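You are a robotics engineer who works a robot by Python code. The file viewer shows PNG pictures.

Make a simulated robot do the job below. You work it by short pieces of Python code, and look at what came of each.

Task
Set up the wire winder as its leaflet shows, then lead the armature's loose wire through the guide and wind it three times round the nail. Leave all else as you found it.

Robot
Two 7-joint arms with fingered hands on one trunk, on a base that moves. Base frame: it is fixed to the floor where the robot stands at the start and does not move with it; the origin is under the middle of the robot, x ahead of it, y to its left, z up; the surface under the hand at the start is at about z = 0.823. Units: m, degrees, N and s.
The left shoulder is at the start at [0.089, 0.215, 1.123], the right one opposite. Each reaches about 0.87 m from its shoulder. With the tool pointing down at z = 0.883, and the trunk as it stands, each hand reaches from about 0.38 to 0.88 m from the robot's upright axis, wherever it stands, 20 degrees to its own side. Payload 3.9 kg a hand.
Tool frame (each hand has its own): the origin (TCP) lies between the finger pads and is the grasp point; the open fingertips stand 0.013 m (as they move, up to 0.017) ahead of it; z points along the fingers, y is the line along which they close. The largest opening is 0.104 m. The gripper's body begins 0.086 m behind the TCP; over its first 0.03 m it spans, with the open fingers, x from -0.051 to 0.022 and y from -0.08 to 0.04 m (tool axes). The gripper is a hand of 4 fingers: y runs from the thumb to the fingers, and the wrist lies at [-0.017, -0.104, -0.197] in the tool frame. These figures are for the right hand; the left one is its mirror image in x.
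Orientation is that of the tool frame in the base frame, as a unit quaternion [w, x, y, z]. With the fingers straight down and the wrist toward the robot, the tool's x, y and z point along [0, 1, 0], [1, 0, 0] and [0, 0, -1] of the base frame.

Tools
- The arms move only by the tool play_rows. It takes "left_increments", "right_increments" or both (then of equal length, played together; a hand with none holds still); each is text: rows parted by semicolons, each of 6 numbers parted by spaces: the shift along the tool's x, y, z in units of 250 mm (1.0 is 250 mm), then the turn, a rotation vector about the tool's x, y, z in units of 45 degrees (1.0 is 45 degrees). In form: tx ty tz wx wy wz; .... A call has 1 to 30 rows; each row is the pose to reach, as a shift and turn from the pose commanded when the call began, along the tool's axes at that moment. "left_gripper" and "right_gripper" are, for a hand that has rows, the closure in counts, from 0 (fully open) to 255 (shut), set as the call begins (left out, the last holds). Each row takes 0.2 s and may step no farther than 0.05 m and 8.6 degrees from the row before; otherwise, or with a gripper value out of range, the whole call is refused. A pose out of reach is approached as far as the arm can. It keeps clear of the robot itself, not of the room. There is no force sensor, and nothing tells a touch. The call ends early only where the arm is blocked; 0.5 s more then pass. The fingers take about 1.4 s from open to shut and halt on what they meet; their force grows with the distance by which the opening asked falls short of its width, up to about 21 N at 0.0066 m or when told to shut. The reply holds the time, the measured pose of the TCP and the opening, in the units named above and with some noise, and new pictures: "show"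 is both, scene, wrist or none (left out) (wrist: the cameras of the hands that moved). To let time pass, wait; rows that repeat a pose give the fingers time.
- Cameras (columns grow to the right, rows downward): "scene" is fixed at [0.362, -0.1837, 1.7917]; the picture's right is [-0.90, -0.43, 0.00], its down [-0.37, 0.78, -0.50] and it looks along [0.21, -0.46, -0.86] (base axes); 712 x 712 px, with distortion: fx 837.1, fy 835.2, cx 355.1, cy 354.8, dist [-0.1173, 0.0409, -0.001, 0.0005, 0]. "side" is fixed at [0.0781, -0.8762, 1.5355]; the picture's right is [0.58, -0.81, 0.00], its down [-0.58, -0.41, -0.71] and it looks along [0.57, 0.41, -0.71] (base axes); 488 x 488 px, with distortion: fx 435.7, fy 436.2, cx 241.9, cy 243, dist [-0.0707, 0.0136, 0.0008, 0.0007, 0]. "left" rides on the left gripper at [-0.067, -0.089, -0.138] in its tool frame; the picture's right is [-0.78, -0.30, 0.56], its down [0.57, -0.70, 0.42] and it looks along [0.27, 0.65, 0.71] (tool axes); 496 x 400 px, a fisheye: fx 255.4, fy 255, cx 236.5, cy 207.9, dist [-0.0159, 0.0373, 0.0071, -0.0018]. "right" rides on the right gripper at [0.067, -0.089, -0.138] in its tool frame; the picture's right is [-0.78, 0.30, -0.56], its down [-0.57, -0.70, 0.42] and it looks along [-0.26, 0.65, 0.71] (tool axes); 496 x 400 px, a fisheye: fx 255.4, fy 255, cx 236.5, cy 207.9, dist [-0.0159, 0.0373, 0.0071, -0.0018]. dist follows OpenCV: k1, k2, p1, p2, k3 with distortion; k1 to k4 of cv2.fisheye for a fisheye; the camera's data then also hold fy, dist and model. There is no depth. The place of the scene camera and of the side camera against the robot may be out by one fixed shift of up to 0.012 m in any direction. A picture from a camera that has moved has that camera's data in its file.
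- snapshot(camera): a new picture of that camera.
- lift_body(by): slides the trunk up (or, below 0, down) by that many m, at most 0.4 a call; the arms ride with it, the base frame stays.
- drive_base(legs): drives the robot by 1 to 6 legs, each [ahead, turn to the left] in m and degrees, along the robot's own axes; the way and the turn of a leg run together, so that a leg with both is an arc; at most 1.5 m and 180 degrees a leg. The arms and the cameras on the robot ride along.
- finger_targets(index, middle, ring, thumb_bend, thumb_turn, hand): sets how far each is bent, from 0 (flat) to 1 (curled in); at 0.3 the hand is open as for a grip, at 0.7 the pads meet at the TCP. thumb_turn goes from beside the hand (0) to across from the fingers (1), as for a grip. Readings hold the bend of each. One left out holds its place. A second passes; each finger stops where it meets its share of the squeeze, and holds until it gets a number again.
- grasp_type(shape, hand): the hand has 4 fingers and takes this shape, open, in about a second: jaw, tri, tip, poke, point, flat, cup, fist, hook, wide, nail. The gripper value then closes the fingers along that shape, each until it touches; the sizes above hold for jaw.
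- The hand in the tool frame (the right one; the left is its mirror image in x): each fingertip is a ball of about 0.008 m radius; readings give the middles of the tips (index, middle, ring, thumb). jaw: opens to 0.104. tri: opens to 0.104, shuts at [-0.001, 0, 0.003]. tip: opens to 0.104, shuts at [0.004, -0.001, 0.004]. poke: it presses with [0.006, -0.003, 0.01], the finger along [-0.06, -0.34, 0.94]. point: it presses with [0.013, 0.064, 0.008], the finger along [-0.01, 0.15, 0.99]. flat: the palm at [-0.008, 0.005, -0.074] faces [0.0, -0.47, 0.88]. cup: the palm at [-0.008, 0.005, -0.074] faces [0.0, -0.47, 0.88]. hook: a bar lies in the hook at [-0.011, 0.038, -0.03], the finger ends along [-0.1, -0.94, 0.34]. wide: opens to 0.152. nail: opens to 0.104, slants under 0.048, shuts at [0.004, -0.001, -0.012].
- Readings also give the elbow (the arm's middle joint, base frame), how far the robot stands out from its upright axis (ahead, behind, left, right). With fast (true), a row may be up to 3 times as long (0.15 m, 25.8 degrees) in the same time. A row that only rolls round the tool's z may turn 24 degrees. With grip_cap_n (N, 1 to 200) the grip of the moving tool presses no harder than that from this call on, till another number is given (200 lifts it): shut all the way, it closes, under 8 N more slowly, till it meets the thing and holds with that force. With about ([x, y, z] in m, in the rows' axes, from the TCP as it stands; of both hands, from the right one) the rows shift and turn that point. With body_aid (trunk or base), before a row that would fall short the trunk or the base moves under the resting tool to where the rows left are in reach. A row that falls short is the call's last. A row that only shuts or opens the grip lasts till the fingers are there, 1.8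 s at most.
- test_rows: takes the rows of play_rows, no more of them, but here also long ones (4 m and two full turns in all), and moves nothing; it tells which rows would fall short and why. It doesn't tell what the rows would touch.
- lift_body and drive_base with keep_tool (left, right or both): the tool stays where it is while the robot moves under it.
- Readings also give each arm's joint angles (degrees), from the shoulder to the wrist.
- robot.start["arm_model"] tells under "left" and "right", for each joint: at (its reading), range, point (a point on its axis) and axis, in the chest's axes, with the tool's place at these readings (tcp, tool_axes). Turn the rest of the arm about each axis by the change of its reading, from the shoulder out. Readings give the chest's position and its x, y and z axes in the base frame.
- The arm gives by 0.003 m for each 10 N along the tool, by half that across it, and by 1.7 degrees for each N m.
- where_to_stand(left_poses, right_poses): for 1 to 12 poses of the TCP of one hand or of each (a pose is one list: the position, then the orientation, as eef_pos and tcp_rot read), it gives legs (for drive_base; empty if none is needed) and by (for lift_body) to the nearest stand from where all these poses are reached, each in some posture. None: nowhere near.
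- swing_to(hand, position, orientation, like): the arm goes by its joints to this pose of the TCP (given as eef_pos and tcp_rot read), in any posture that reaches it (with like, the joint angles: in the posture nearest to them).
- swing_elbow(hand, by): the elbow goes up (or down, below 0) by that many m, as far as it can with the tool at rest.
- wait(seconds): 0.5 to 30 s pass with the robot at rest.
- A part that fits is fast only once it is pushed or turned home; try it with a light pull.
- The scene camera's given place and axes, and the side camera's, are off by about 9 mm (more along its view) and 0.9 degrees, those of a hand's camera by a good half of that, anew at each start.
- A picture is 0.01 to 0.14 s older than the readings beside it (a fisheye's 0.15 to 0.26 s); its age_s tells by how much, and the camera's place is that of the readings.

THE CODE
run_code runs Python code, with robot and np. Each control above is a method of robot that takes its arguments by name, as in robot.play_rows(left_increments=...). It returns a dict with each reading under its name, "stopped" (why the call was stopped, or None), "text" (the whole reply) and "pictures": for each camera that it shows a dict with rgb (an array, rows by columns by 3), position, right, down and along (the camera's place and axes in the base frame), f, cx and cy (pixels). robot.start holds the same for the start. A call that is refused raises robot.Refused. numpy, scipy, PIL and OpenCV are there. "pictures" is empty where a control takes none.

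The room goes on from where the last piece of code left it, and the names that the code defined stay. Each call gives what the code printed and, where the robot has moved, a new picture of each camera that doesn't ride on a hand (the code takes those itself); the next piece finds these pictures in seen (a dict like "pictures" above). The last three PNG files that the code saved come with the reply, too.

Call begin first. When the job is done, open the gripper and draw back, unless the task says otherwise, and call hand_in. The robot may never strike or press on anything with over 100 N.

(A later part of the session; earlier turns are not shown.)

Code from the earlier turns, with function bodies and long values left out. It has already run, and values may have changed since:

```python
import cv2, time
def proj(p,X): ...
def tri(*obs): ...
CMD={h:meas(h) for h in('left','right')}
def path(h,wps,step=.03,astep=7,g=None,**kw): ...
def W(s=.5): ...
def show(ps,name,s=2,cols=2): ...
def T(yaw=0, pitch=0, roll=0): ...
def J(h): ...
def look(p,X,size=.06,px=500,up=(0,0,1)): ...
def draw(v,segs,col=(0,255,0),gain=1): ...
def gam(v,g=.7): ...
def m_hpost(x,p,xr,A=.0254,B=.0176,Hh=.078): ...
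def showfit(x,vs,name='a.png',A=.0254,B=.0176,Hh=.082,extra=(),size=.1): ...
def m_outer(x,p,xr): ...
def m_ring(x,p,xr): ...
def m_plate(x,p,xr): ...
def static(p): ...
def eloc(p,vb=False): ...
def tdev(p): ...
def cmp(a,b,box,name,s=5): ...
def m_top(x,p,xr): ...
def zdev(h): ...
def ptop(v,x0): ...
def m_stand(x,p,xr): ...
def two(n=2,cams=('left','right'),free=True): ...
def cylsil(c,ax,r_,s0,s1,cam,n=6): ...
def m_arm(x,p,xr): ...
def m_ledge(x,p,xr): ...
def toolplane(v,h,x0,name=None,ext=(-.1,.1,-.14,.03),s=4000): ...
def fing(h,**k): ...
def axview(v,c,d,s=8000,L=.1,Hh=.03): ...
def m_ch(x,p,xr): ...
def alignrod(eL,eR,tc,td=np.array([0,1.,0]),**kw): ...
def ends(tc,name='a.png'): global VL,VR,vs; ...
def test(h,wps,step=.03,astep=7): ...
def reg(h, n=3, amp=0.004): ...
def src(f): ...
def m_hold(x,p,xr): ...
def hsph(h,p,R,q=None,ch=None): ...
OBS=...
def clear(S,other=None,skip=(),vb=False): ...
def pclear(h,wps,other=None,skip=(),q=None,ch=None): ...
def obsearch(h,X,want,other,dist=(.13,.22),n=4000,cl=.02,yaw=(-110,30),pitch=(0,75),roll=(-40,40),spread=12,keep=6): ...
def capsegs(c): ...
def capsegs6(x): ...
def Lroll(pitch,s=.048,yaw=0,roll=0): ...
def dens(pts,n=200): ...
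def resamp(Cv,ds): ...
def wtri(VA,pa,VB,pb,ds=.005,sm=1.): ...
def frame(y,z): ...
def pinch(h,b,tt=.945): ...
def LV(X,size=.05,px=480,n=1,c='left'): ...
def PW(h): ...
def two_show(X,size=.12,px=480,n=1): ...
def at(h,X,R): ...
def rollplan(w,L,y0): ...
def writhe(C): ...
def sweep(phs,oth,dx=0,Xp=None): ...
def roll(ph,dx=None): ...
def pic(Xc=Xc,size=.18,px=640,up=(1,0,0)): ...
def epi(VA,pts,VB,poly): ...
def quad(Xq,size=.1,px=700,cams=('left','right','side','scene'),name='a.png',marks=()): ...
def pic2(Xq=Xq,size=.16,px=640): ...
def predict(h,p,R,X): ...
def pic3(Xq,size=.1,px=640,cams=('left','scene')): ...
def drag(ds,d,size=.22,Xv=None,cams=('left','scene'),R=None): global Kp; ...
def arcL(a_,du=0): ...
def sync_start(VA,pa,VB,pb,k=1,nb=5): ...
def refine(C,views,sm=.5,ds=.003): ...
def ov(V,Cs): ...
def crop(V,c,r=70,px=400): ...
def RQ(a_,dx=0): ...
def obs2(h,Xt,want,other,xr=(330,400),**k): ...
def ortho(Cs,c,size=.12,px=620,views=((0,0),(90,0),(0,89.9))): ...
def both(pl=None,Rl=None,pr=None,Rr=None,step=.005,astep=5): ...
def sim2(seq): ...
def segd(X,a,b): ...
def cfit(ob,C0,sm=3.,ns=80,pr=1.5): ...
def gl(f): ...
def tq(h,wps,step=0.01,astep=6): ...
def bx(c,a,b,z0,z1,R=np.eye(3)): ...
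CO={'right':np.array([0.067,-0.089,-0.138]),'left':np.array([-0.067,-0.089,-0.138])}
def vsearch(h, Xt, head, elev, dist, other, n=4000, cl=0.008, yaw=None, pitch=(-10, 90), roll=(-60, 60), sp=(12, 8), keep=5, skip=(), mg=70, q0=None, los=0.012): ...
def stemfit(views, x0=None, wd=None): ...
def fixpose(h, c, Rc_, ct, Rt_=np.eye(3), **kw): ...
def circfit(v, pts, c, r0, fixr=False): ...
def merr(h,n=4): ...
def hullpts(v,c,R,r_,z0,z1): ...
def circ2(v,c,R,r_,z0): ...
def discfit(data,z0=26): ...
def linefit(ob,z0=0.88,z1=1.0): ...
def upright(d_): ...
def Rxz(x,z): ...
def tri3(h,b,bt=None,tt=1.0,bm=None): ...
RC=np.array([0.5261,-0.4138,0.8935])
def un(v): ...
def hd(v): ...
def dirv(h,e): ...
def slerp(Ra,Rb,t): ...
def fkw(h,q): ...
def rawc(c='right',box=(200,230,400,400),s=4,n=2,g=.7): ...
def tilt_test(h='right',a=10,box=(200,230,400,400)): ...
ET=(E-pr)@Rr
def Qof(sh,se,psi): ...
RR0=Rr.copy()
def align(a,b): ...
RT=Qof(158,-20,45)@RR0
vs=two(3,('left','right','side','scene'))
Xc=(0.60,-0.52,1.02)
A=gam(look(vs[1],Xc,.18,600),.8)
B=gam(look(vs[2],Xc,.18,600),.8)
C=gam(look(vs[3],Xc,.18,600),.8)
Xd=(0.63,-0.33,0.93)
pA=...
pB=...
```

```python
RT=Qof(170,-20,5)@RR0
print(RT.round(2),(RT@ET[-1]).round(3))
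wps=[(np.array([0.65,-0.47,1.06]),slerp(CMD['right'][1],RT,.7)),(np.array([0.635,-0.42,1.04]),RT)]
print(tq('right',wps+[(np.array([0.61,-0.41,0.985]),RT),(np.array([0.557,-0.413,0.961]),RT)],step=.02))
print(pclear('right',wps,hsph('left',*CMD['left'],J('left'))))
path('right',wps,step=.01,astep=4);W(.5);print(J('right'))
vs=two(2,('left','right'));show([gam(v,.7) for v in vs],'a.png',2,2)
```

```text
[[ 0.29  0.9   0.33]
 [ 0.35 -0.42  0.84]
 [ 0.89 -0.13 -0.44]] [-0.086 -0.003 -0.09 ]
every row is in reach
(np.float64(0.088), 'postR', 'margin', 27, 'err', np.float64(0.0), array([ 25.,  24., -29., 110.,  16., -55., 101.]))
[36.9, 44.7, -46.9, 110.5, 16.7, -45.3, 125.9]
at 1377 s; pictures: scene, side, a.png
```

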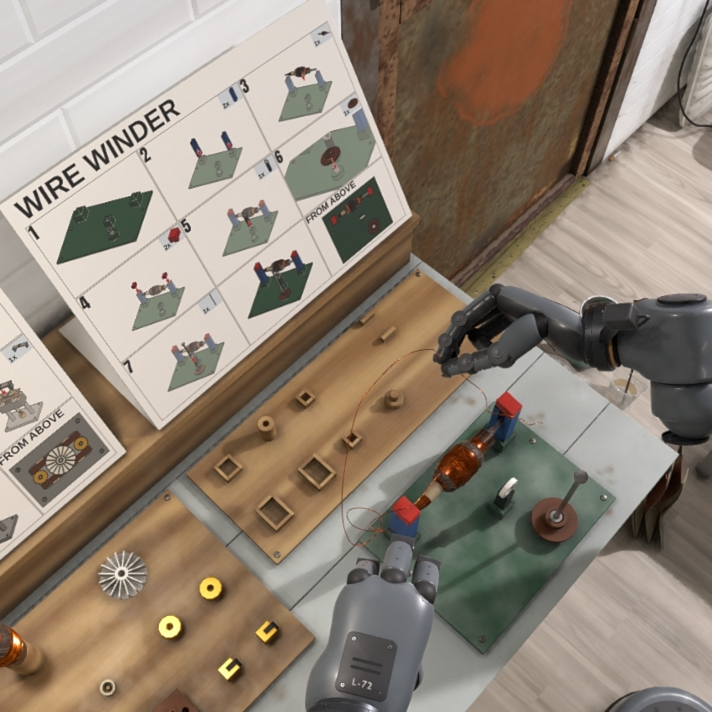

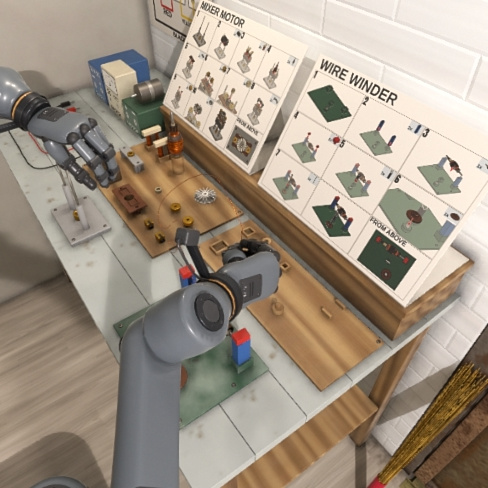

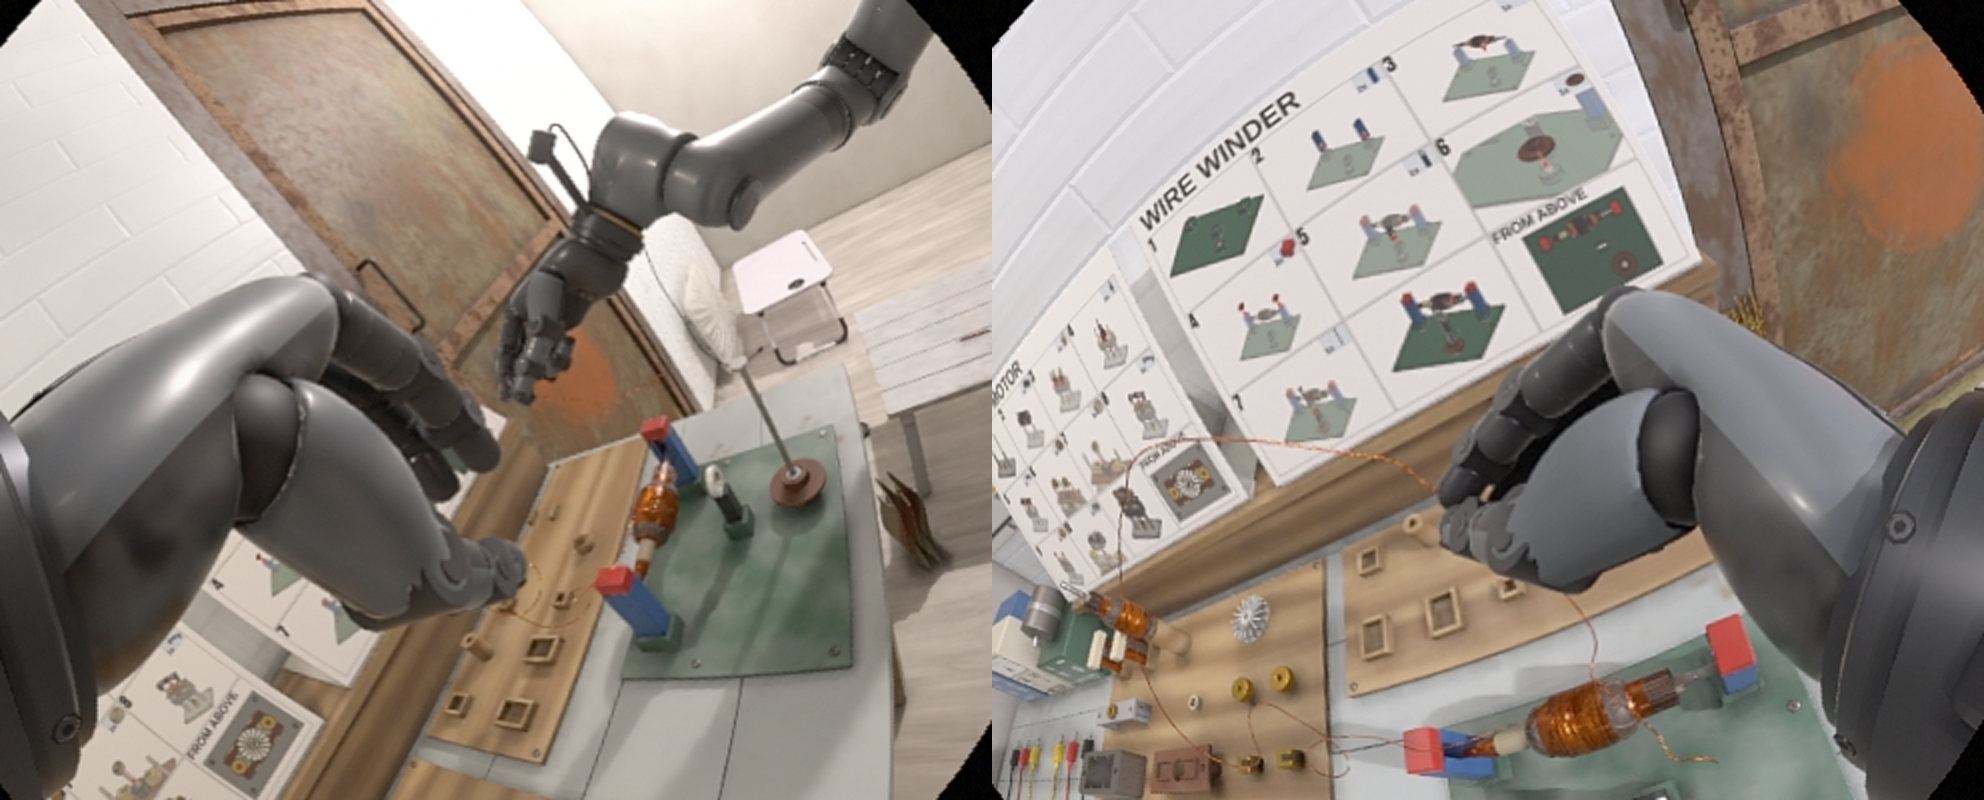

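```python
So=np.vstack([hsph('right',np.array(p),RT,J('right')) for p in[(0.635,-0.42,1.04),(0.61,-0.41,0.985),(0.557,-0.413,0.961)]])
OBS['bight']=(np.array([0.62,-0.27,0.93]),np.array([0.68,-0.30,1.08]),0.035)
res=vsearch('left',RC,-40,15,(0.09,0.19),So,n=6000,yaw=(-110,10),pitch=(-10,70),roll=(-70,70),sp=(20,12),keep=8,cl=0.012,mg=60)
```

```text
0 0.122 [  2.  64. -23.] [ 0.594 -0.36   0.944] [384. 302.] [ -7.  -5. -21. 107.  32.   0. -29.] 0.012 bight
1 0.128 [-61.  53.  48.] [ 0.593 -0.351  0.969] [423. 189.] [ -5.   1. -24. 111.  13.  -7. -40.] 0.014 other
2 0.134 [-29.  63.   6.] [ 0.587 -0.358  0.949] [395. 262.] [ -6.   1. -22. 110.  28.  -6. -32.] 0.017 other
3 0.136 [-20.  68.   1.] [ 0.585 -0.352  0.975] [425. 308.] [ -8.  -3. -22. 112.  26.  -2. -33.] 0.02 other
4 0.15 [-80.  53.  63.] [ 0.561 -0.364  0.993] [425. 228.] [ -5.  13. -29. 118.  33.  -2. -57.] 0.015 other
5 0.154 [-83.  68.  61.] [ 0.548 -0.373  1.012] [435. 319.] [ -0.  26. -34. 120.  60.  14. -62.] 0.015 other
6 0.155 [-60.  38.  65.] [ 0.564 -0.312  0.97 ] [381.  95.] [-15. -11. -24. 111. -29.  -6. -33.] 0.02 bight
7 0.155 [-58.  45.  47.] [ 0.574 -0.338  0.969] [406. 174.] [ -8.   1. -26. 115.  -7. -16. -28.] 0.025 other
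at 1377 s; pictures: none, as the robot has not moved
```

```python
OBS['keep']=(np.array([0.60,-0.33,0.85]),np.array([0.60,-0.33,1.1]),0.055)
res=vsearch('left',RC,-50,15,(0.09,0.24),So,n=15000,yaw=(-130,10),pitch=(-20,80),roll=(-70,90),sp=(35,14),keep=10,cl=0.012,mg=50)
OBS.pop('keep');
```

```text
0 0.184 [ 8. 37. 11.] [ 0.495 -0.259  0.923] [439. 120.] [-16.   2. -33. 116. -66. -51.  51.] 0.038 keep
1 0.188 [-79.  41.  83.] [ 0.51  -0.337  1.014] [429. 164.] [-21.   2. -33. 123.  -2.   4. -59.] 0.013 keep
2 0.188 [-89.  39.  87.] [ 0.486 -0.393  1.015] [427. 255.] [-19.   7. -39. 124.   8.   6. -70.] 0.013 other
3 0.189 [ 1. 71. 87.] [ 0.446 -0.113  1.083] [229. 106.] [   7.   15.  -26.   98. -109.  -98.   52.] 0.063 keep
4 0.19 [10. 75. 88.] [ 0.416 -0.115  1.07 ] [242. 216.] [   5.    8.  -22.   94. -119. -104.   55.] 0.067 keep
5 0.198 [-36.  36.  57.] [ 0.497 -0.276  0.95 ] [354.  74.] [-20.   4. -31. 114. -89. -31.  39.] 0.024 keep
6 0.198 [-14.  36.  23.] [ 0.51  -0.254  0.925] [403.  88.] [-18.   1. -28. 119. -51. -37.  27.] 0.024 keep
7 0.198 [-62.  54.  62.] [ 0.512 -0.313  1.006] [445. 191.] [-25.  -5. -30. 124.  -6.   1. -41.] 0.013 keep
8 0.199 [  7.  75. -23.] [ 0.522 -0.286  0.961] [443. 259.] [-14.  25. -30. 121.  64.  27. -48.] 0.013 keep
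9 0.201 [-42.  77.  28.] [ 0.504 -0.323  0.996] [428. 297.] [-17.  17. -31. 126.  48.  19. -53.] 0.019 keep
at 1377 s; pictures: none, as the robot has not moved
```

```python
for a,p in[((-35,55,10),(0.52,-0.31,0.955)),((-30,65,10),(0.52,-0.32,0.96)),((-40,65,25),(0.515,-0.32,0.975)),((-25,60,10),(0.52,-0.30,0.945)),((-45,55,20),(0.52,-0.32,0.965))]:
    R=T(*a);p=np.array(p);C_=p+R@CO['left']
    print(a,p,np.round(predict('left',p,R,RC)),C_.round(3),round(np.linalg.norm(C_-RC),3),hd(RC-C_),pclear('left',[(p,R)],So))
```

```text
(-35, 55, 10) [ 0.52  -0.31   0.955] [381. 227.] [ 0.343 -0.296  0.953] 0.226 [327. -15.] (np.float64(0.04), 'postL', 'margin', 8, 'err', np.float64(0.0), array([-15.,  15., -24., 126.,  18., -14., -16.]))
(-30, 65, 10) [ 0.52 -0.32  0.96] [392. 250.] [ 0.345 -0.323  0.932] 0.206 [333. -11.] (np.float64(0.043), 'postL', 'margin', 7, 'err', np.float64(0.0), array([-19.,   8., -26., 122.,  20.,   0., -24.]))
(-40, 65, 25) [ 0.515 -0.32   0.975] [407. 249.] [ 0.342 -0.331  0.935] 0.206 [336. -12.] (np.float64(0.057), 'postL', 'margin', 5, 'err', np.float64(0.0), array([-21.,   4., -27., 122.,   7.,   2., -23.]))
(-25, 60, 10) [ 0.52  -0.3    0.945] [398. 210.] [ 0.344 -0.317  0.93 ] 0.209 [332. -10.] (np.float64(0.035), 'postL', 'margin', 7, 'err', np.float64(0.0), array([-21.,   2., -24., 121.,   3.,  -3., -13.]))
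(-45, 55, 20) [ 0.52  -0.32   0.965] [381. 233.] [ 0.344 -0.3    0.953] 0.223 [328. -16.] (np.float64(0.046), 'postL', 'margin', 7, 'err', np.float64(0.0), array([-14.,  16., -25., 126.,  18., -13., -20.]))
at 1377 s; pictures: none, as the robot has not moved
```

```python
wps=[(np.array([0.52,-0.31,0.965]),T(-35,58,10))]
print(tq('left',wps,step=.02))
path('left',wps,step=.02);W(.5)
def views(Xc,size=.14,px=600,n=3,cams=('left','right','scene'),name='a.png',marks=(),g=.7):
    vs=two(n,cams);o=[gam(look(v,Xc,size,px),g) for v in vs]
    for v in o: v['rgb']=np.ascontiguousarray(v['rgb'])
    show([draw(v,[[m] for m in marks],(0,255,255)) for v in o],name,1,3 if len(o)!=4 else 2);return o
o=views(np.array([0.57,-0.42,0.95]),.18,marks=[RC])
vs=two(2,('left',));show([gam(v,.7) for v in vs],'b.png',2,2)
```

```text
every row is in reach
at 1380 s; pictures: scene, side, a.png, b.png
```

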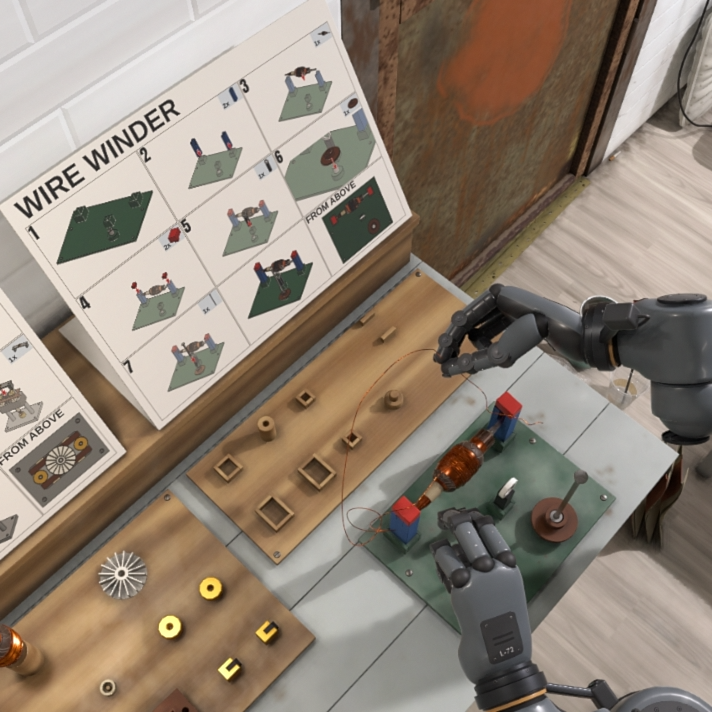

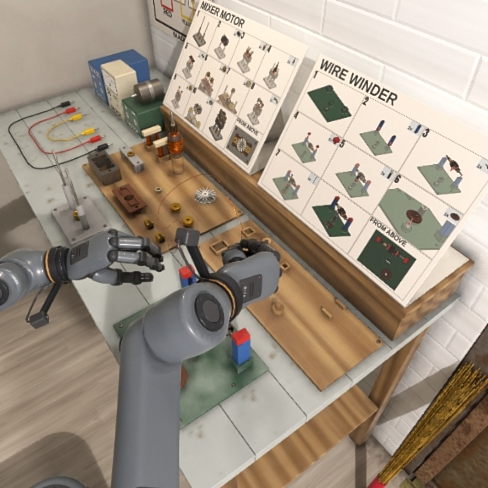

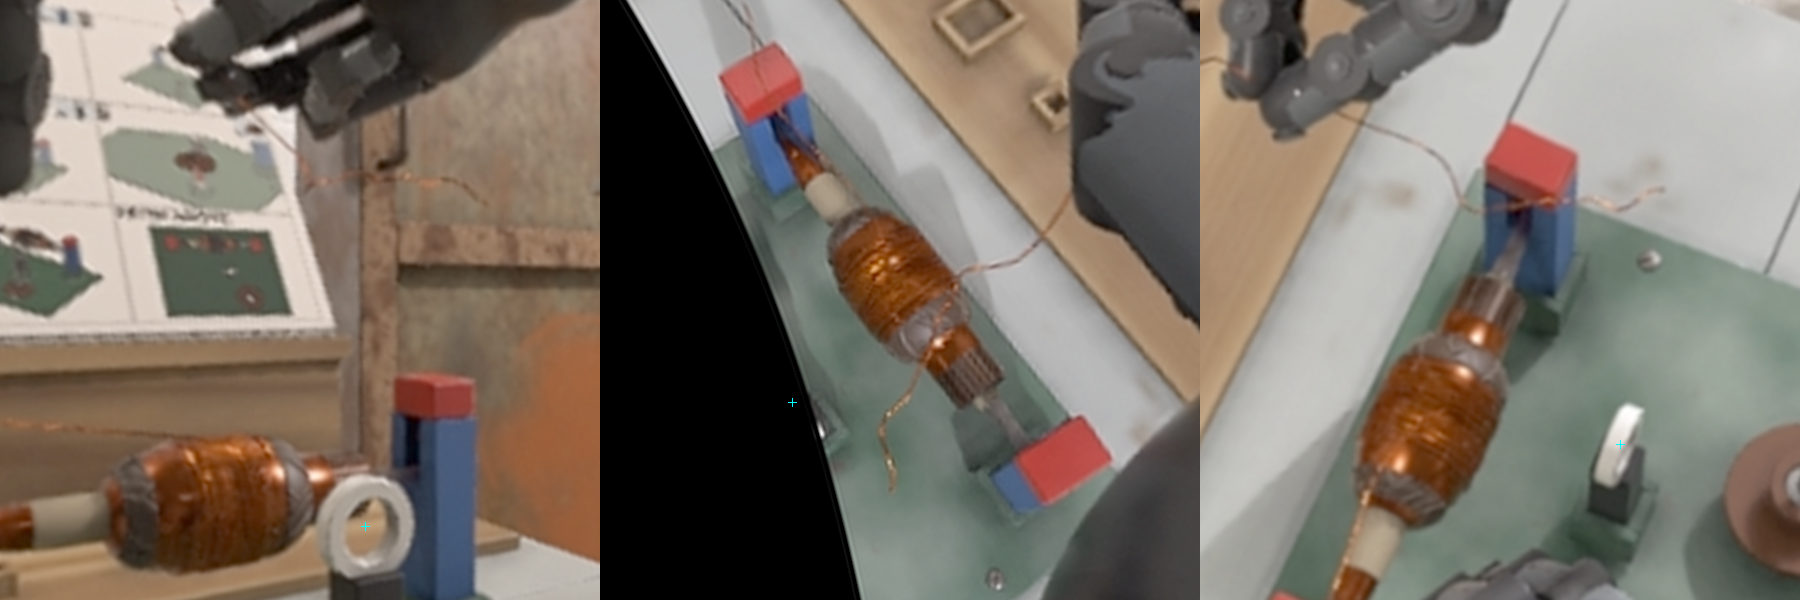

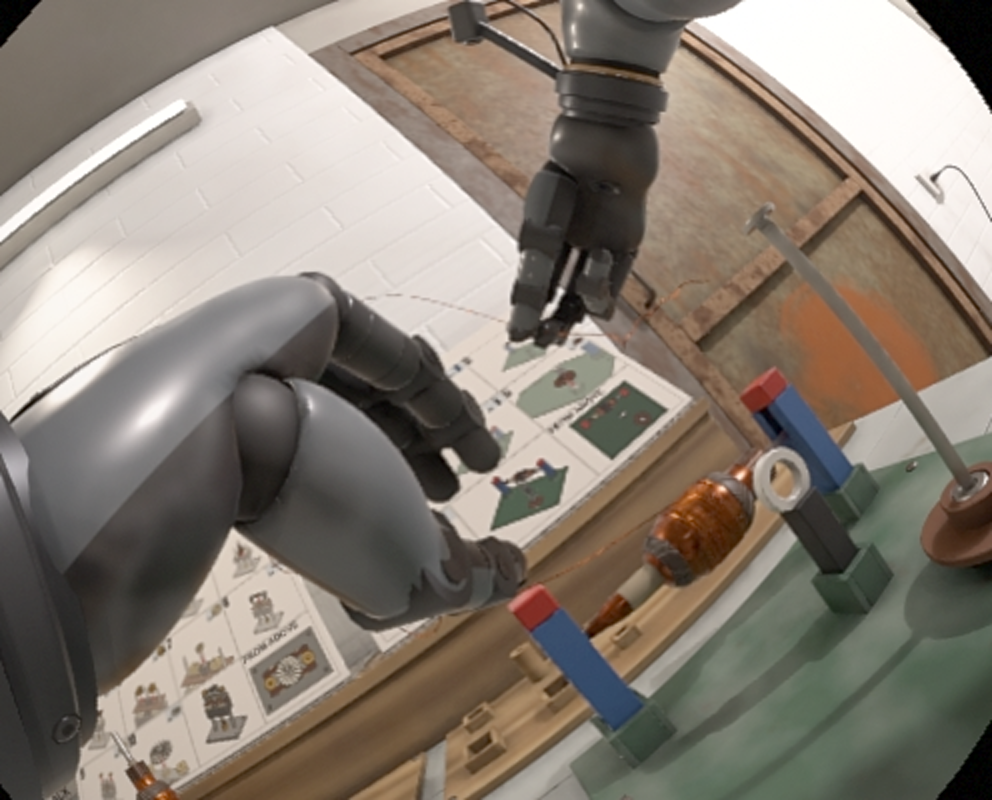

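```python
pS=[(140,113),(185,133),(225,148),(245,162),(252,185),(262,208),(285,210),(320,203),(355,200),(390,200),(415,208),(430,205),(448,192),(463,190)]
pL=[(245,105),(275,138),(300,162),(306,175),(308,185),(345,180),(385,178),(420,183),(455,180),(472,190),(485,204)]
pR=[(468,195),(445,235),(420,260),(385,268),(358,275),(345,305),(330,345),(315,380),(298,402),(283,420),(283,440),(291,462),(292,488)]
print(tri((o[0],np.array([485,204.])),(o[1],np.array([292,488.])),(o[2],np.array([463,190.]))))
r=epi(o[1],pR,o[0],pL)
```

```text
(array([ 0.5349, -0.4622,  0.9767]), array([0.0011, 0.0021, 0.0018]))
(468, 195) [((285, 146), [0.6082, -0.4361, 1.0028])]
(445, 235) [((303, 168), [0.6005, -0.4391, 0.9946])]
(420, 260) [((312, 189), [0.5942, -0.4389, 0.9868])]
(385, 268) [((315, 189), [0.586, -0.4351, 0.9856])]
(358, 275) [((318, 189), [0.5795, -0.4323, 0.9849])]
(345, 305) [((345, 180), [0.5715, -0.437, 0.987])]
(330, 345) [((378, 177), [0.5622, -0.443, 0.9874])]
(315, 380) [((405, 182), [0.5542, -0.4474, 0.9852])]
(298, 402) [((423, 183), [0.5478, -0.4492, 0.9844])]
(283, 420) [((439, 180), [0.5422, -0.4506, 0.9846])]
(283, 440) [((456, 180), [0.5393, -0.4544, 0.9845])]
(291, 462) [((473, 191), [0.5379, -0.4595, 0.9817])]
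(292, 488) []
at 1380 s; pictures: none, as the robot has not moved
```

```python
CAPS=[((0,-.007,.002),(0,-.020,-.016),.0095),((0,-.020,-.016),(.003,-.034,-.042),.012),((.003,-.034,-.042),(.008,-.025,-.088),.015),
((.007,.004,.002),(.009,.016,-.014),.010),((.009,.016,-.014),(.011,.028,-.040),.011),((.011,.028,-.040),(.012,.024,-.082),.012),
((-.011,.004,.002),(-.011,.016,-.014),.010),((-.011,.016,-.014),(-.011,.028,-.040),.011),((-.011,.028,-.040),(-.011,.024,-.082),.012),
((-.035,.024,-.082),(-.033,.012,-.040),.012),((-.033,.012,-.040),(-.031,-.010,-.036),.011),((-.031,-.010,-.036),(-.030,-.007,-.054),.010),
((-.028,.012,-.092),(-.026,-.045,-.135),.024),((.000,.012,-.092),(-.003,-.045,-.135),.024),((-.005,-.04,-.105),(-.02,-.04,-.11),.024),
((-.015,-.070,-.155),(-.017,-.104,-.197),.045),((.067,-.089,-.138),(.02,-.08,-.165),.02)]
def hcaps(h,p,R,n=5):
    o=[]
    for a,b,r_ in CAPS:
        for t in np.linspace(0,1,n):
            x=np.array(a)+(np.array(b)-np.array(a))*t
            if h=='left': x[0]*=-1
            o.append(np.r_[p+R@x,r_])
    return np.array(o)
def drawS(v,S,col=(0,255,0)):
    v=dict(v);im=np.ascontiguousarray(v['rgb']).copy()
    for s in S:
        u=proj(v,s[:3]);r_=v['f']*s[3]/np.linalg.norm(s[:3]-v['position']);cv2.circle(im,(int(u[0]),int(u[1])),int(r_),col,1,cv2.LINE_AA)
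    v['rgb']=im;return v
vs=two(2,('left','scene','side'));pr,Rr=CMD['right'];Xc=pr+Rr@np.array([0,-.03,-.08])
S=hcaps('right',pr,Rr,2)
show([drawS(gam(look(v,Xc,.28,650),.6),S) for v in vs],'a.png',1,3)
```

```text
at 1380 s; pictures: a.png
```

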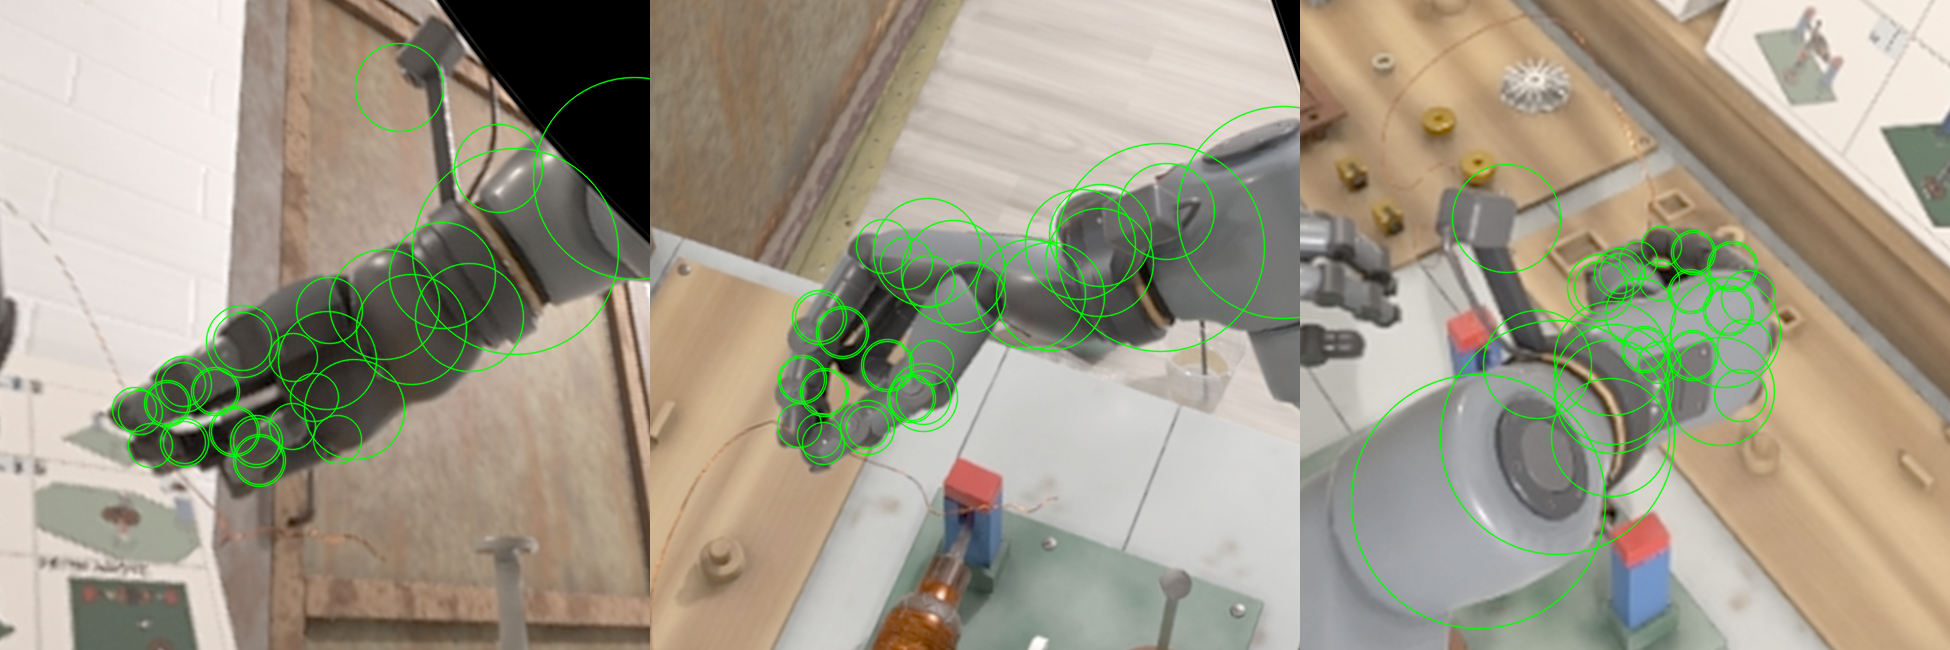

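```python
CAPS[9]=((-.036,.024,-.082),(-.035,.012,-.035),.013);CAPS[10]=((-.035,.012,-.035),(-.031,-.010,-.036),.012);CAPS[12]=((-.029,.012,-.092),(-.027,-.045,-.135),.026)
CAPS[16]=((.072,-.098,-.148),(.02,-.07,-.145),.02)
print(OBS)
E=np.array([x[0] for x in r[:-1]]+[[0.5349,-0.4625,0.977]]);ET=(E-pr)@Rr
Hh,E1,tip=E[4],E[9],E[-1];s0=un(E1-Hh);print(hd(s0),hd(tip-E1));RR0=Rr.copy()
res=[]
for sh in(170,180,190,200):
    for se in(-8,-15,-22):
      for psi in(-15,0,15,30):
        Q=Qof(sh,se,psi);o_=[]
        for an,off in((tip,[0.015,0,0.004]),(E1,[0,0,0]),(Hh,[0,0,0])):
            t=RC+off-Q@an;p=Q@pr+t;R=Q@Rr
            c=clear(hcaps('right',p,R));o_.append((c[0],c[1],p,R))
        c=min(o_,key=lambda x:x[0])
        res.append((float(round(c[0],3)),c[1],sh,se,psi,np.round(o_[2][2],3).tolist(),'z',hd(o_[2][3][:,2]).tolist(),'tip',hd(Q@(tip-E1)).tolist(),'straight',hd(Q@(E[1]-pr)).tolist()))
for x in res:print(x)
```

```text
{'postL': ([0.586, -0.3087, 0.83], [0.586, -0.3087, 0.912], 0.017), 'postR': ([0.586, -0.4827, 0.83], [0.586, -0.4827, 0.912], 0.017), 'arm': ([0.586, -0.44, 0.8895], [0.586, -0.35, 0.8895], 0.02), 'rod1': ([0.49, 0.013, 0.83], [0.49, 0.013, 1.0], 0.008), 'rod2': ([0.49, 0.1, 0.83], [0.49, 0.1, 1.0], 0.008), 'marm': ([0.78, 0.08, 0.83], [0.78, 0.08, 1.0], 0.022), 'guide': ([0.5261, -0.4138, 0.83], [0.5261, -0.4138, 0.894], 0.014), 'nail': ([0.4691, -0.4409, 0.83], [0.4691, -0.4409, 0.972], 0.008), 'bight': (array([ 0.62, -0.27,  0.93]), array([ 0.68, -0.3 ,  1.08]), 0.035)}
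[206.  -0.] [239. -29.]
(-0.013, 'postR', 170, -8, -15, [0.568, -0.449, 0.951], 'z', [35.0, -10.0], 'tip', [197.0, -43.0], 'straight', [153.0, -55.0])
(-0.014, 'nail', 170, -8, 0, [0.57, -0.435, 0.956], 'z', [30.0, -20.0], 'tip', [205.0, -35.0], 'straight', [174.0, -57.0])
(-0.014, 'nail', 170, -8, 15, [0.572, -0.421, 0.957], 'z', [23.0, -29.0], 'tip', [210.0, -26.0], 'straight', [193.0, -54.0])
(-0.009, 'nail', 170, -8, 30, [0.575, -0.406, 0.955], 'z', [12.0, -36.0], 'tip', [213.0, -16.0], 'straight', [206.0, -46.0])
(-0.008, 'nail', 170, -15, -15, [0.561, -0.448, 0.956], 'z', [34.0, -5.0], 'tip', [201.0, -49.0], 'straight', [150.0, -62.0])
(-0.014, 'nail', 170, -15, 0, [0.562, -0.434, 0.961], 'z', [29.0, -15.0], 'tip', [209.0, -41.0], 'straight', [174.0, -64.0])
(-0.013, 'nail', 170, -15, 15, [0.564, -0.419, 0.963], 'z', [21.0, -23.0], 'tip', [213.0, -31.0], 'straight', [197.0, -60.0])
(-0.017, 'nail', 170, -15, 30, [0.568, -0.405, 0.96], 'z', [10.0, -29.0], 'tip', [214.0, -21.0], 'straight', [211.0, -52.0])
(-0.009, 'nail', 170, -22, -15, [0.553, -0.446, 0.96], 'z', [34.0, 0.0], 'tip', [205.0, -55.0], 'straight', [144.0, -68.0])
(-0.017, 'nail', 170, -22, 0, [0.554, -0.432, 0.965], 'z', [28.0, -9.0], 'tip', [213.0, -46.0], 'straight', [176.0, -71.0])
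(-0.019, 'nail', 170, -22, 15, [0.556, -0.418, 0.967], 'z', [19.0, -17.0], 'tip', [216.0, -36.0], 'straight', [204.0, -66.0])
(-0.022, 'nail', 170, -22, 30, [0.559, -0.403, 0.965], 'z', [9.0, -23.0], 'tip', [216.0, -26.0], 'straight', [218.0, -57.0])
(-0.014, 'postR', 180, -8, -15, [0.574, -0.441, 0.951], 'z', [45.0, -10.0], 'tip', [207.0, -43.0], 'straight', [163.0, -55.0])
(-0.008, 'nail', 180, -8, 0, [0.573, -0.427, 0.956], 'z', [40.0, -20.0], 'tip', [215.0, -35.0], 'straight', [184.0, -57.0])
(-0.015, 'nail', 180, -8, 15, [0.573, -0.412, 0.957], 'z', [33.0, -29.0], 'tip', [220.0, -26.0], 'straight', [203.0, -54.0])
(-0.011, 'nail', 180, -8, 30, [0.573, -0.398, 0.955], 'z', [22.0, -36.0], 'tip', [223.0, -16.0], 'straight', [216.0, -46.0])
(-0.007, 'postR', 180, -15, -15, [0.567, -0.441, 0.956], 'z', [44.0, -5.0], 'tip', [211.0, -49.0], 'straight', [160.0, -62.0])
(-0.011, 'nail', 180, -15, 0, [0.565, -0.427, 0.961], 'z', [39.0, -15.0], 'tip', [219.0, -41.0], 'straight', [184.0, -64.0])
(-0.013, 'nail', 180, -15, 15, [0.565, -0.412, 0.963], 'z', [31.0, -23.0], 'tip', [223.0, -31.0], 'straight', [207.0, -60.0])
(-0.017, 'nail', 180, -15, 30, [0.565, -0.398, 0.96], 'z', [20.0, -29.0], 'tip', [224.0, -21.0], 'straight', [221.0, -52.0])
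(0.001, 'postR', 180, -22, -15, [0.559, -0.441, 0.96], 'z', [44.0, 0.0], 'tip', [215.0, -55.0], 'straight', [154.0, -68.0])
(-0.016, 'nail', 180, -22, 0, [0.557, -0.427, 0.965], 'z', [38.0, -9.0], 'tip', [223.0, -46.0], 'straight', [186.0, -71.0])
(-0.016, 'nail', 180, -22, 15, [0.556, -0.412, 0.967], 'z', [29.0, -17.0], 'tip', [226.0, -36.0], 'straight', [214.0, -66.0])
(-0.023, 'nail', 180, -22, 30, [0.557, -0.398, 0.965], 'z', [19.0, -23.0], 'tip', [226.0, -26.0], 'straight', [228.0, -57.0])
(-0.013, 'postR', 190, -8, -15, [0.578, -0.432, 0.951], 'z', [55.0, -10.0], 'tip', [217.0, -43.0], 'straight', [173.0, -55.0])
(-0.002, 'nail', 190, -8, 0, [0.575, -0.419, 0.956], 'z', [50.0, -20.0], 'tip', [225.0, -35.0], 'straight', [194.0, -57.0])
(-0.014, 'nail', 190, -8, 15, [0.572, -0.404, 0.957], 'z', [43.0, -29.0], 'tip', [230.0, -26.0], 'straight', [213.0, -54.0])
(-0.01, 'nail', 190, -8, 30, [0.57, -0.39, 0.955], 'z', [32.0, -36.0], 'tip', [233.0, -16.0], 'straight', [226.0, -46.0])
(-0.008, 'postR', 190, -15, -15, [0.571, -0.433, 0.956], 'z', [54.0, -5.0], 'tip', [221.0, -49.0], 'straight', [170.0, -62.0])
(-0.003, 'nail', 190, -15, 0, [0.567, -0.42, 0.961], 'z', [49.0, -15.0], 'tip', [229.0, -41.0], 'straight', [194.0, -64.0])
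(-0.015, 'nail', 190, -15, 15, [0.564, -0.406, 0.963], 'z', [41.0, -23.0], 'tip', [233.0, -31.0], 'straight', [217.0, -60.0])
(-0.016, 'nail', 190, -15, 30, [0.562, -0.391, 0.96], 'z', [30.0, -29.0], 'tip', [234.0, -21.0], 'straight', [231.0, -52.0])
(-0.002, 'postR', 190, -22, -15, [0.563, -0.435, 0.96], 'z', [54.0, 0.0], 'tip', [225.0, -55.0], 'straight', [164.0, -68.0])
(-0.008, 'nail', 190, -22, 0, [0.559, -0.422, 0.965], 'z', [48.0, -9.0], 'tip', [233.0, -46.0], 'straight', [196.0, -71.0])
(-0.016, 'nail', 190, -22, 15, [0.555, -0.407, 0.967], 'z', [39.0, -17.0], 'tip', [236.0, -36.0], 'straight', [224.0, -66.0])
(-0.017, 'nail', 190, -22, 30, [0.554, -0.393, 0.965], 'z', [29.0, -23.0], 'tip', [236.0, -26.0], 'straight', [238.0, -57.0])
(-0.009, 'postR', 200, -8, -15, [0.58, -0.423, 0.951], 'z', [65.0, -10.0], 'tip', [227.0, -43.0], 'straight', [183.0, -55.0])
(0.007, 'nail', 200, -8, 0, [0.575, -0.41, 0.956], 'z', [60.0, -20.0], 'tip', [235.0, -35.0], 'straight', [204.0, -57.0])
(-0.007, 'nail', 200, -8, 15, [0.57, -0.396, 0.957], 'z', [53.0, -29.0], 'tip', [240.0, -26.0], 'straight', [223.0, -54.0])
(-0.013, 'nail', 200, -8, 30, [0.565, -0.383, 0.955], 'z', [42.0, -36.0], 'tip', [243.0, -16.0], 'straight', [236.0, -46.0])
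(-0.006, 'postR', 200, -15, -15, [0.573, -0.425, 0.956], 'z', [64.0, -5.0], 'tip', [231.0, -49.0], 'straight', [180.0, -62.0])
(0.006, 'nail', 200, -15, 0, [0.567, -0.413, 0.961], 'z', [59.0, -15.0], 'tip', [239.0, -41.0], 'straight', [204.0, -64.0])
(-0.01, 'nail', 200, -15, 15, [0.562, -0.399, 0.963], 'z', [51.0, -23.0], 'tip', [243.0, -31.0], 'straight', [227.0, -60.0])
(-0.014, 'nail', 200, -15, 30, [0.558, -0.385, 0.96], 'z', [40.0, -29.0], 'tip', [244.0, -21.0], 'straight', [241.0, -52.0])
(-0.003, 'postR', 200, -22, -15, [0.566, -0.428, 0.96], 'z', [64.0, 0.0], 'tip', [235.0, -55.0], 'straight', [174.0, -68.0])
(0.002, 'nail', 200, -22, 0, [0.559, -0.416, 0.965], 'z', [58.0, -9.0], 'tip', [243.0, -46.0], 'straight', [206.0, -71.0])
(-0.014, 'nail', 200, -22, 15, [0.554, -0.402, 0.967], 'z', [49.0, -17.0], 'tip', [246.0, -36.0], 'straight', [234.0, -66.0])
(-0.014, 'nail', 200, -22, 30, [0.55, -0.388, 0.965], 'z', [39.0, -23.0], 'tip', [246.0, -26.0], 'straight', [248.0, -57.0])
at 1380 s; pictures: none, as the robot has not moved
```

```python
vs=two(3,('right','scene','side'))
o2=[gam(look(v,(0.66,-0.34,1.03),.3,650),.75) for v in vs]
show(o2,'b.png',1,3)
```

```text
at 1380 s; pictures: b.png
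```

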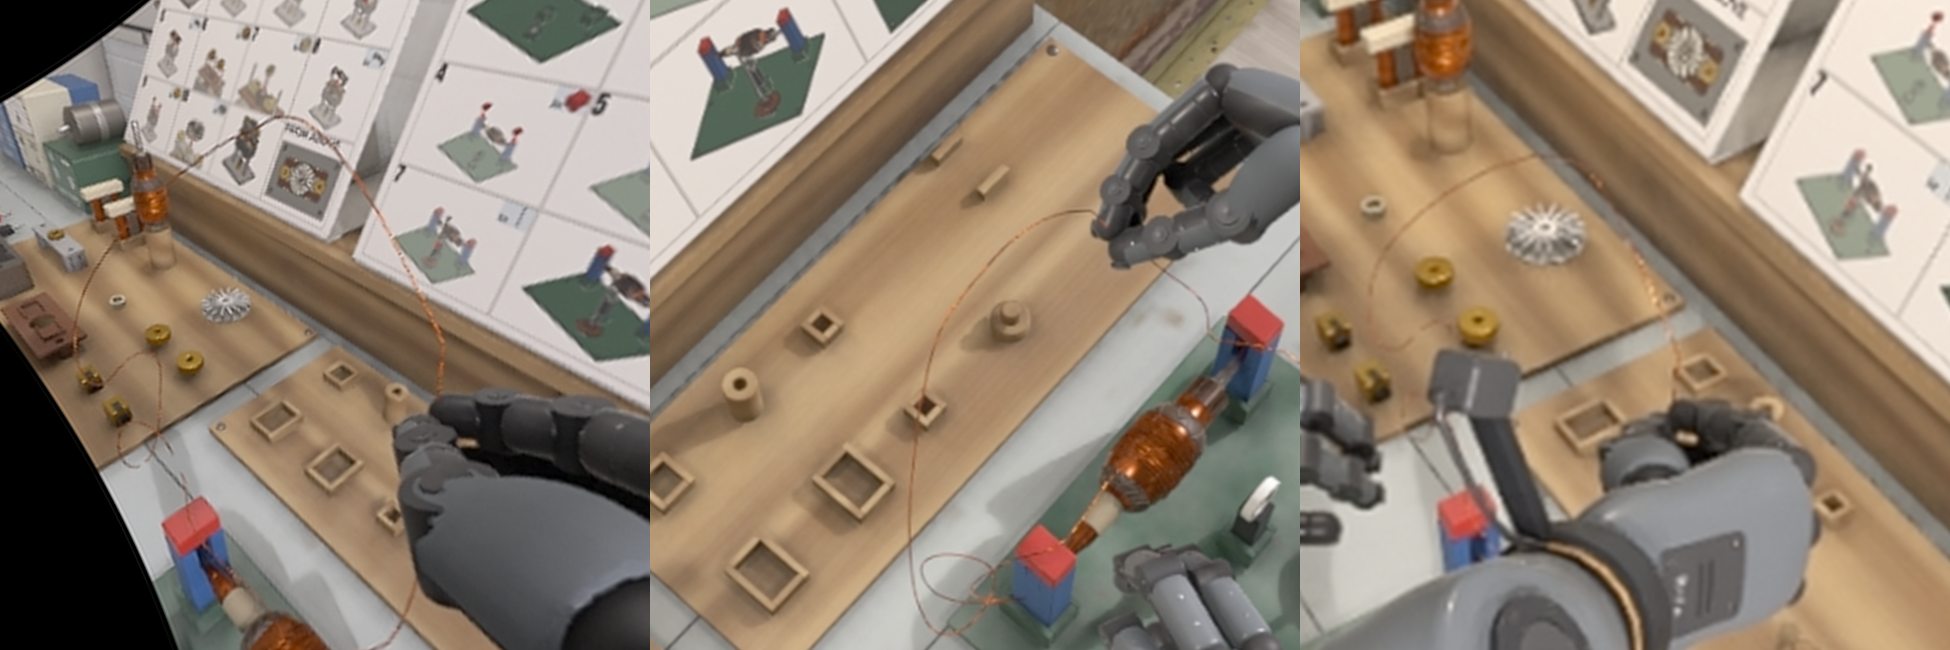

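```python
pR=[(441,390),(444,350),(436,325),(412,275),(385,220),(355,172),(325,138),(285,116),(250,125),(210,155),(170,188),(110,245),(82,290),(75,340),(88,382)]
pS=[(445,212),(420,211),(395,219),(360,242),(325,275),(298,312),(282,350),(272,400),(263,460),(259,520),(262,570),(275,612),(300,636)]
r=epi(o2[0],pR,o2[1],pS)
```

```text
(441, 390) [((357, 245), [0.6841, -0.3916, 1.0078])]
(444, 350) []
(436, 325) []
(412, 275) []
(385, 220) []
(355, 172) []
(325, 138) [((417, 212), [0.6334, -0.3675, 1.1269]), ((413, 212), [0.6344, -0.3666, 1.1265])]
(285, 116) [((356, 245), [0.6423, -0.3396, 1.1258])]
(250, 125) [((313, 289), [0.6451, -0.3159, 1.1174])]
(210, 155) [((281, 352), [0.6414, -0.2916, 1.1011])]
(170, 188) [((269, 416), [0.6311, -0.2719, 1.0841])]
(110, 245) [((259, 530), [0.6097, -0.2402, 1.0514])]
(82, 290) [((268, 595), [0.5939, -0.2269, 1.0258])]
(75, 340) [((291, 630), [0.582, -0.2276, 0.9994])]
(88, 382) []
at 1380 s; pictures: none, as the robot has not moved
```

```python
pD=[(378,400),(378,360),(365,315),(340,265),(300,185),(275,160),(230,157),(170,180),(110,225),(78,275),(68,320),(85,345)]
r=epi(o2[1],pS,o2[2],pD)
```

```text
(445, 212) [((379, 364), [0.6445, -0.4054, 1.0656]), ((254, 155), [0.6145, -0.36, 1.1574])]
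(420, 211) [((354, 292), [0.6447, -0.386, 1.0912]), ((275, 160), [0.625, -0.3578, 1.1494])]
(395, 219) [((320, 222), [0.642, -0.3645, 1.115]), ((291, 173), [0.6344, -0.3543, 1.1369])]
(360, 242) [((320, 222), [0.6502, -0.3518, 1.1029]), ((291, 173), [0.6421, -0.3417, 1.1258])]
(325, 275) [((360, 304), [0.6709, -0.3529, 1.0468]), ((273, 159), [0.6448, -0.3229, 1.1201])]
(298, 312) [((379, 367), [0.685, -0.3492, 0.9972]), ((253, 155), [0.6448, -0.306, 1.1118])]
(282, 350) [((230, 157), [0.6412, -0.2917, 1.1032])]
(272, 400) [((198, 166), [0.6331, -0.2759, 1.0913])]
(263, 460) [((163, 184), [0.6231, -0.2584, 1.0742])]
(259, 520) [((129, 207), [0.6119, -0.2426, 1.0548])]
(262, 570) [((102, 235), [0.6011, -0.2316, 1.0352])]
(275, 612) [((80, 271), [0.5895, -0.2262, 1.0134])]
(300, 636) [((68, 315), [0.5785, -0.2299, 0.9923]), ((81, 342), [0.5821, -0.2336, 0.9753])]
at 1380 s; pictures: none, as the robot has not moved
```

```python
OBS.pop('bight',None)
path('right',[(np.array([0.63,-0.50,1.12]),RT),(np.array([0.62,-0.56,1.15]),RT)],step=.012)
wps=[(np.array([0.50,-0.28,1.06]),T(-45,45,0)),(np.array([0.52,-0.27,1.16]),T(-45,30,-15))]
print(tq('left',wps,step=.02),pclear('left',wps,hsph('right',*CMD['right'],J('right'))))
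path('left',wps,step=.02);W(.5)
o=views(np.array([0.62,-0.43,1.1]),.32,650,cams=('right','scene','side'))
```

```text
every row is in reach (np.float64(0.059), 'postL', 'margin', 5, 'err', np.float64(0.0), array([ 24.,  59.,  -2., 126.,  92., -57.,   4.]))
at 1387 s; pictures: scene, side, a.png
```

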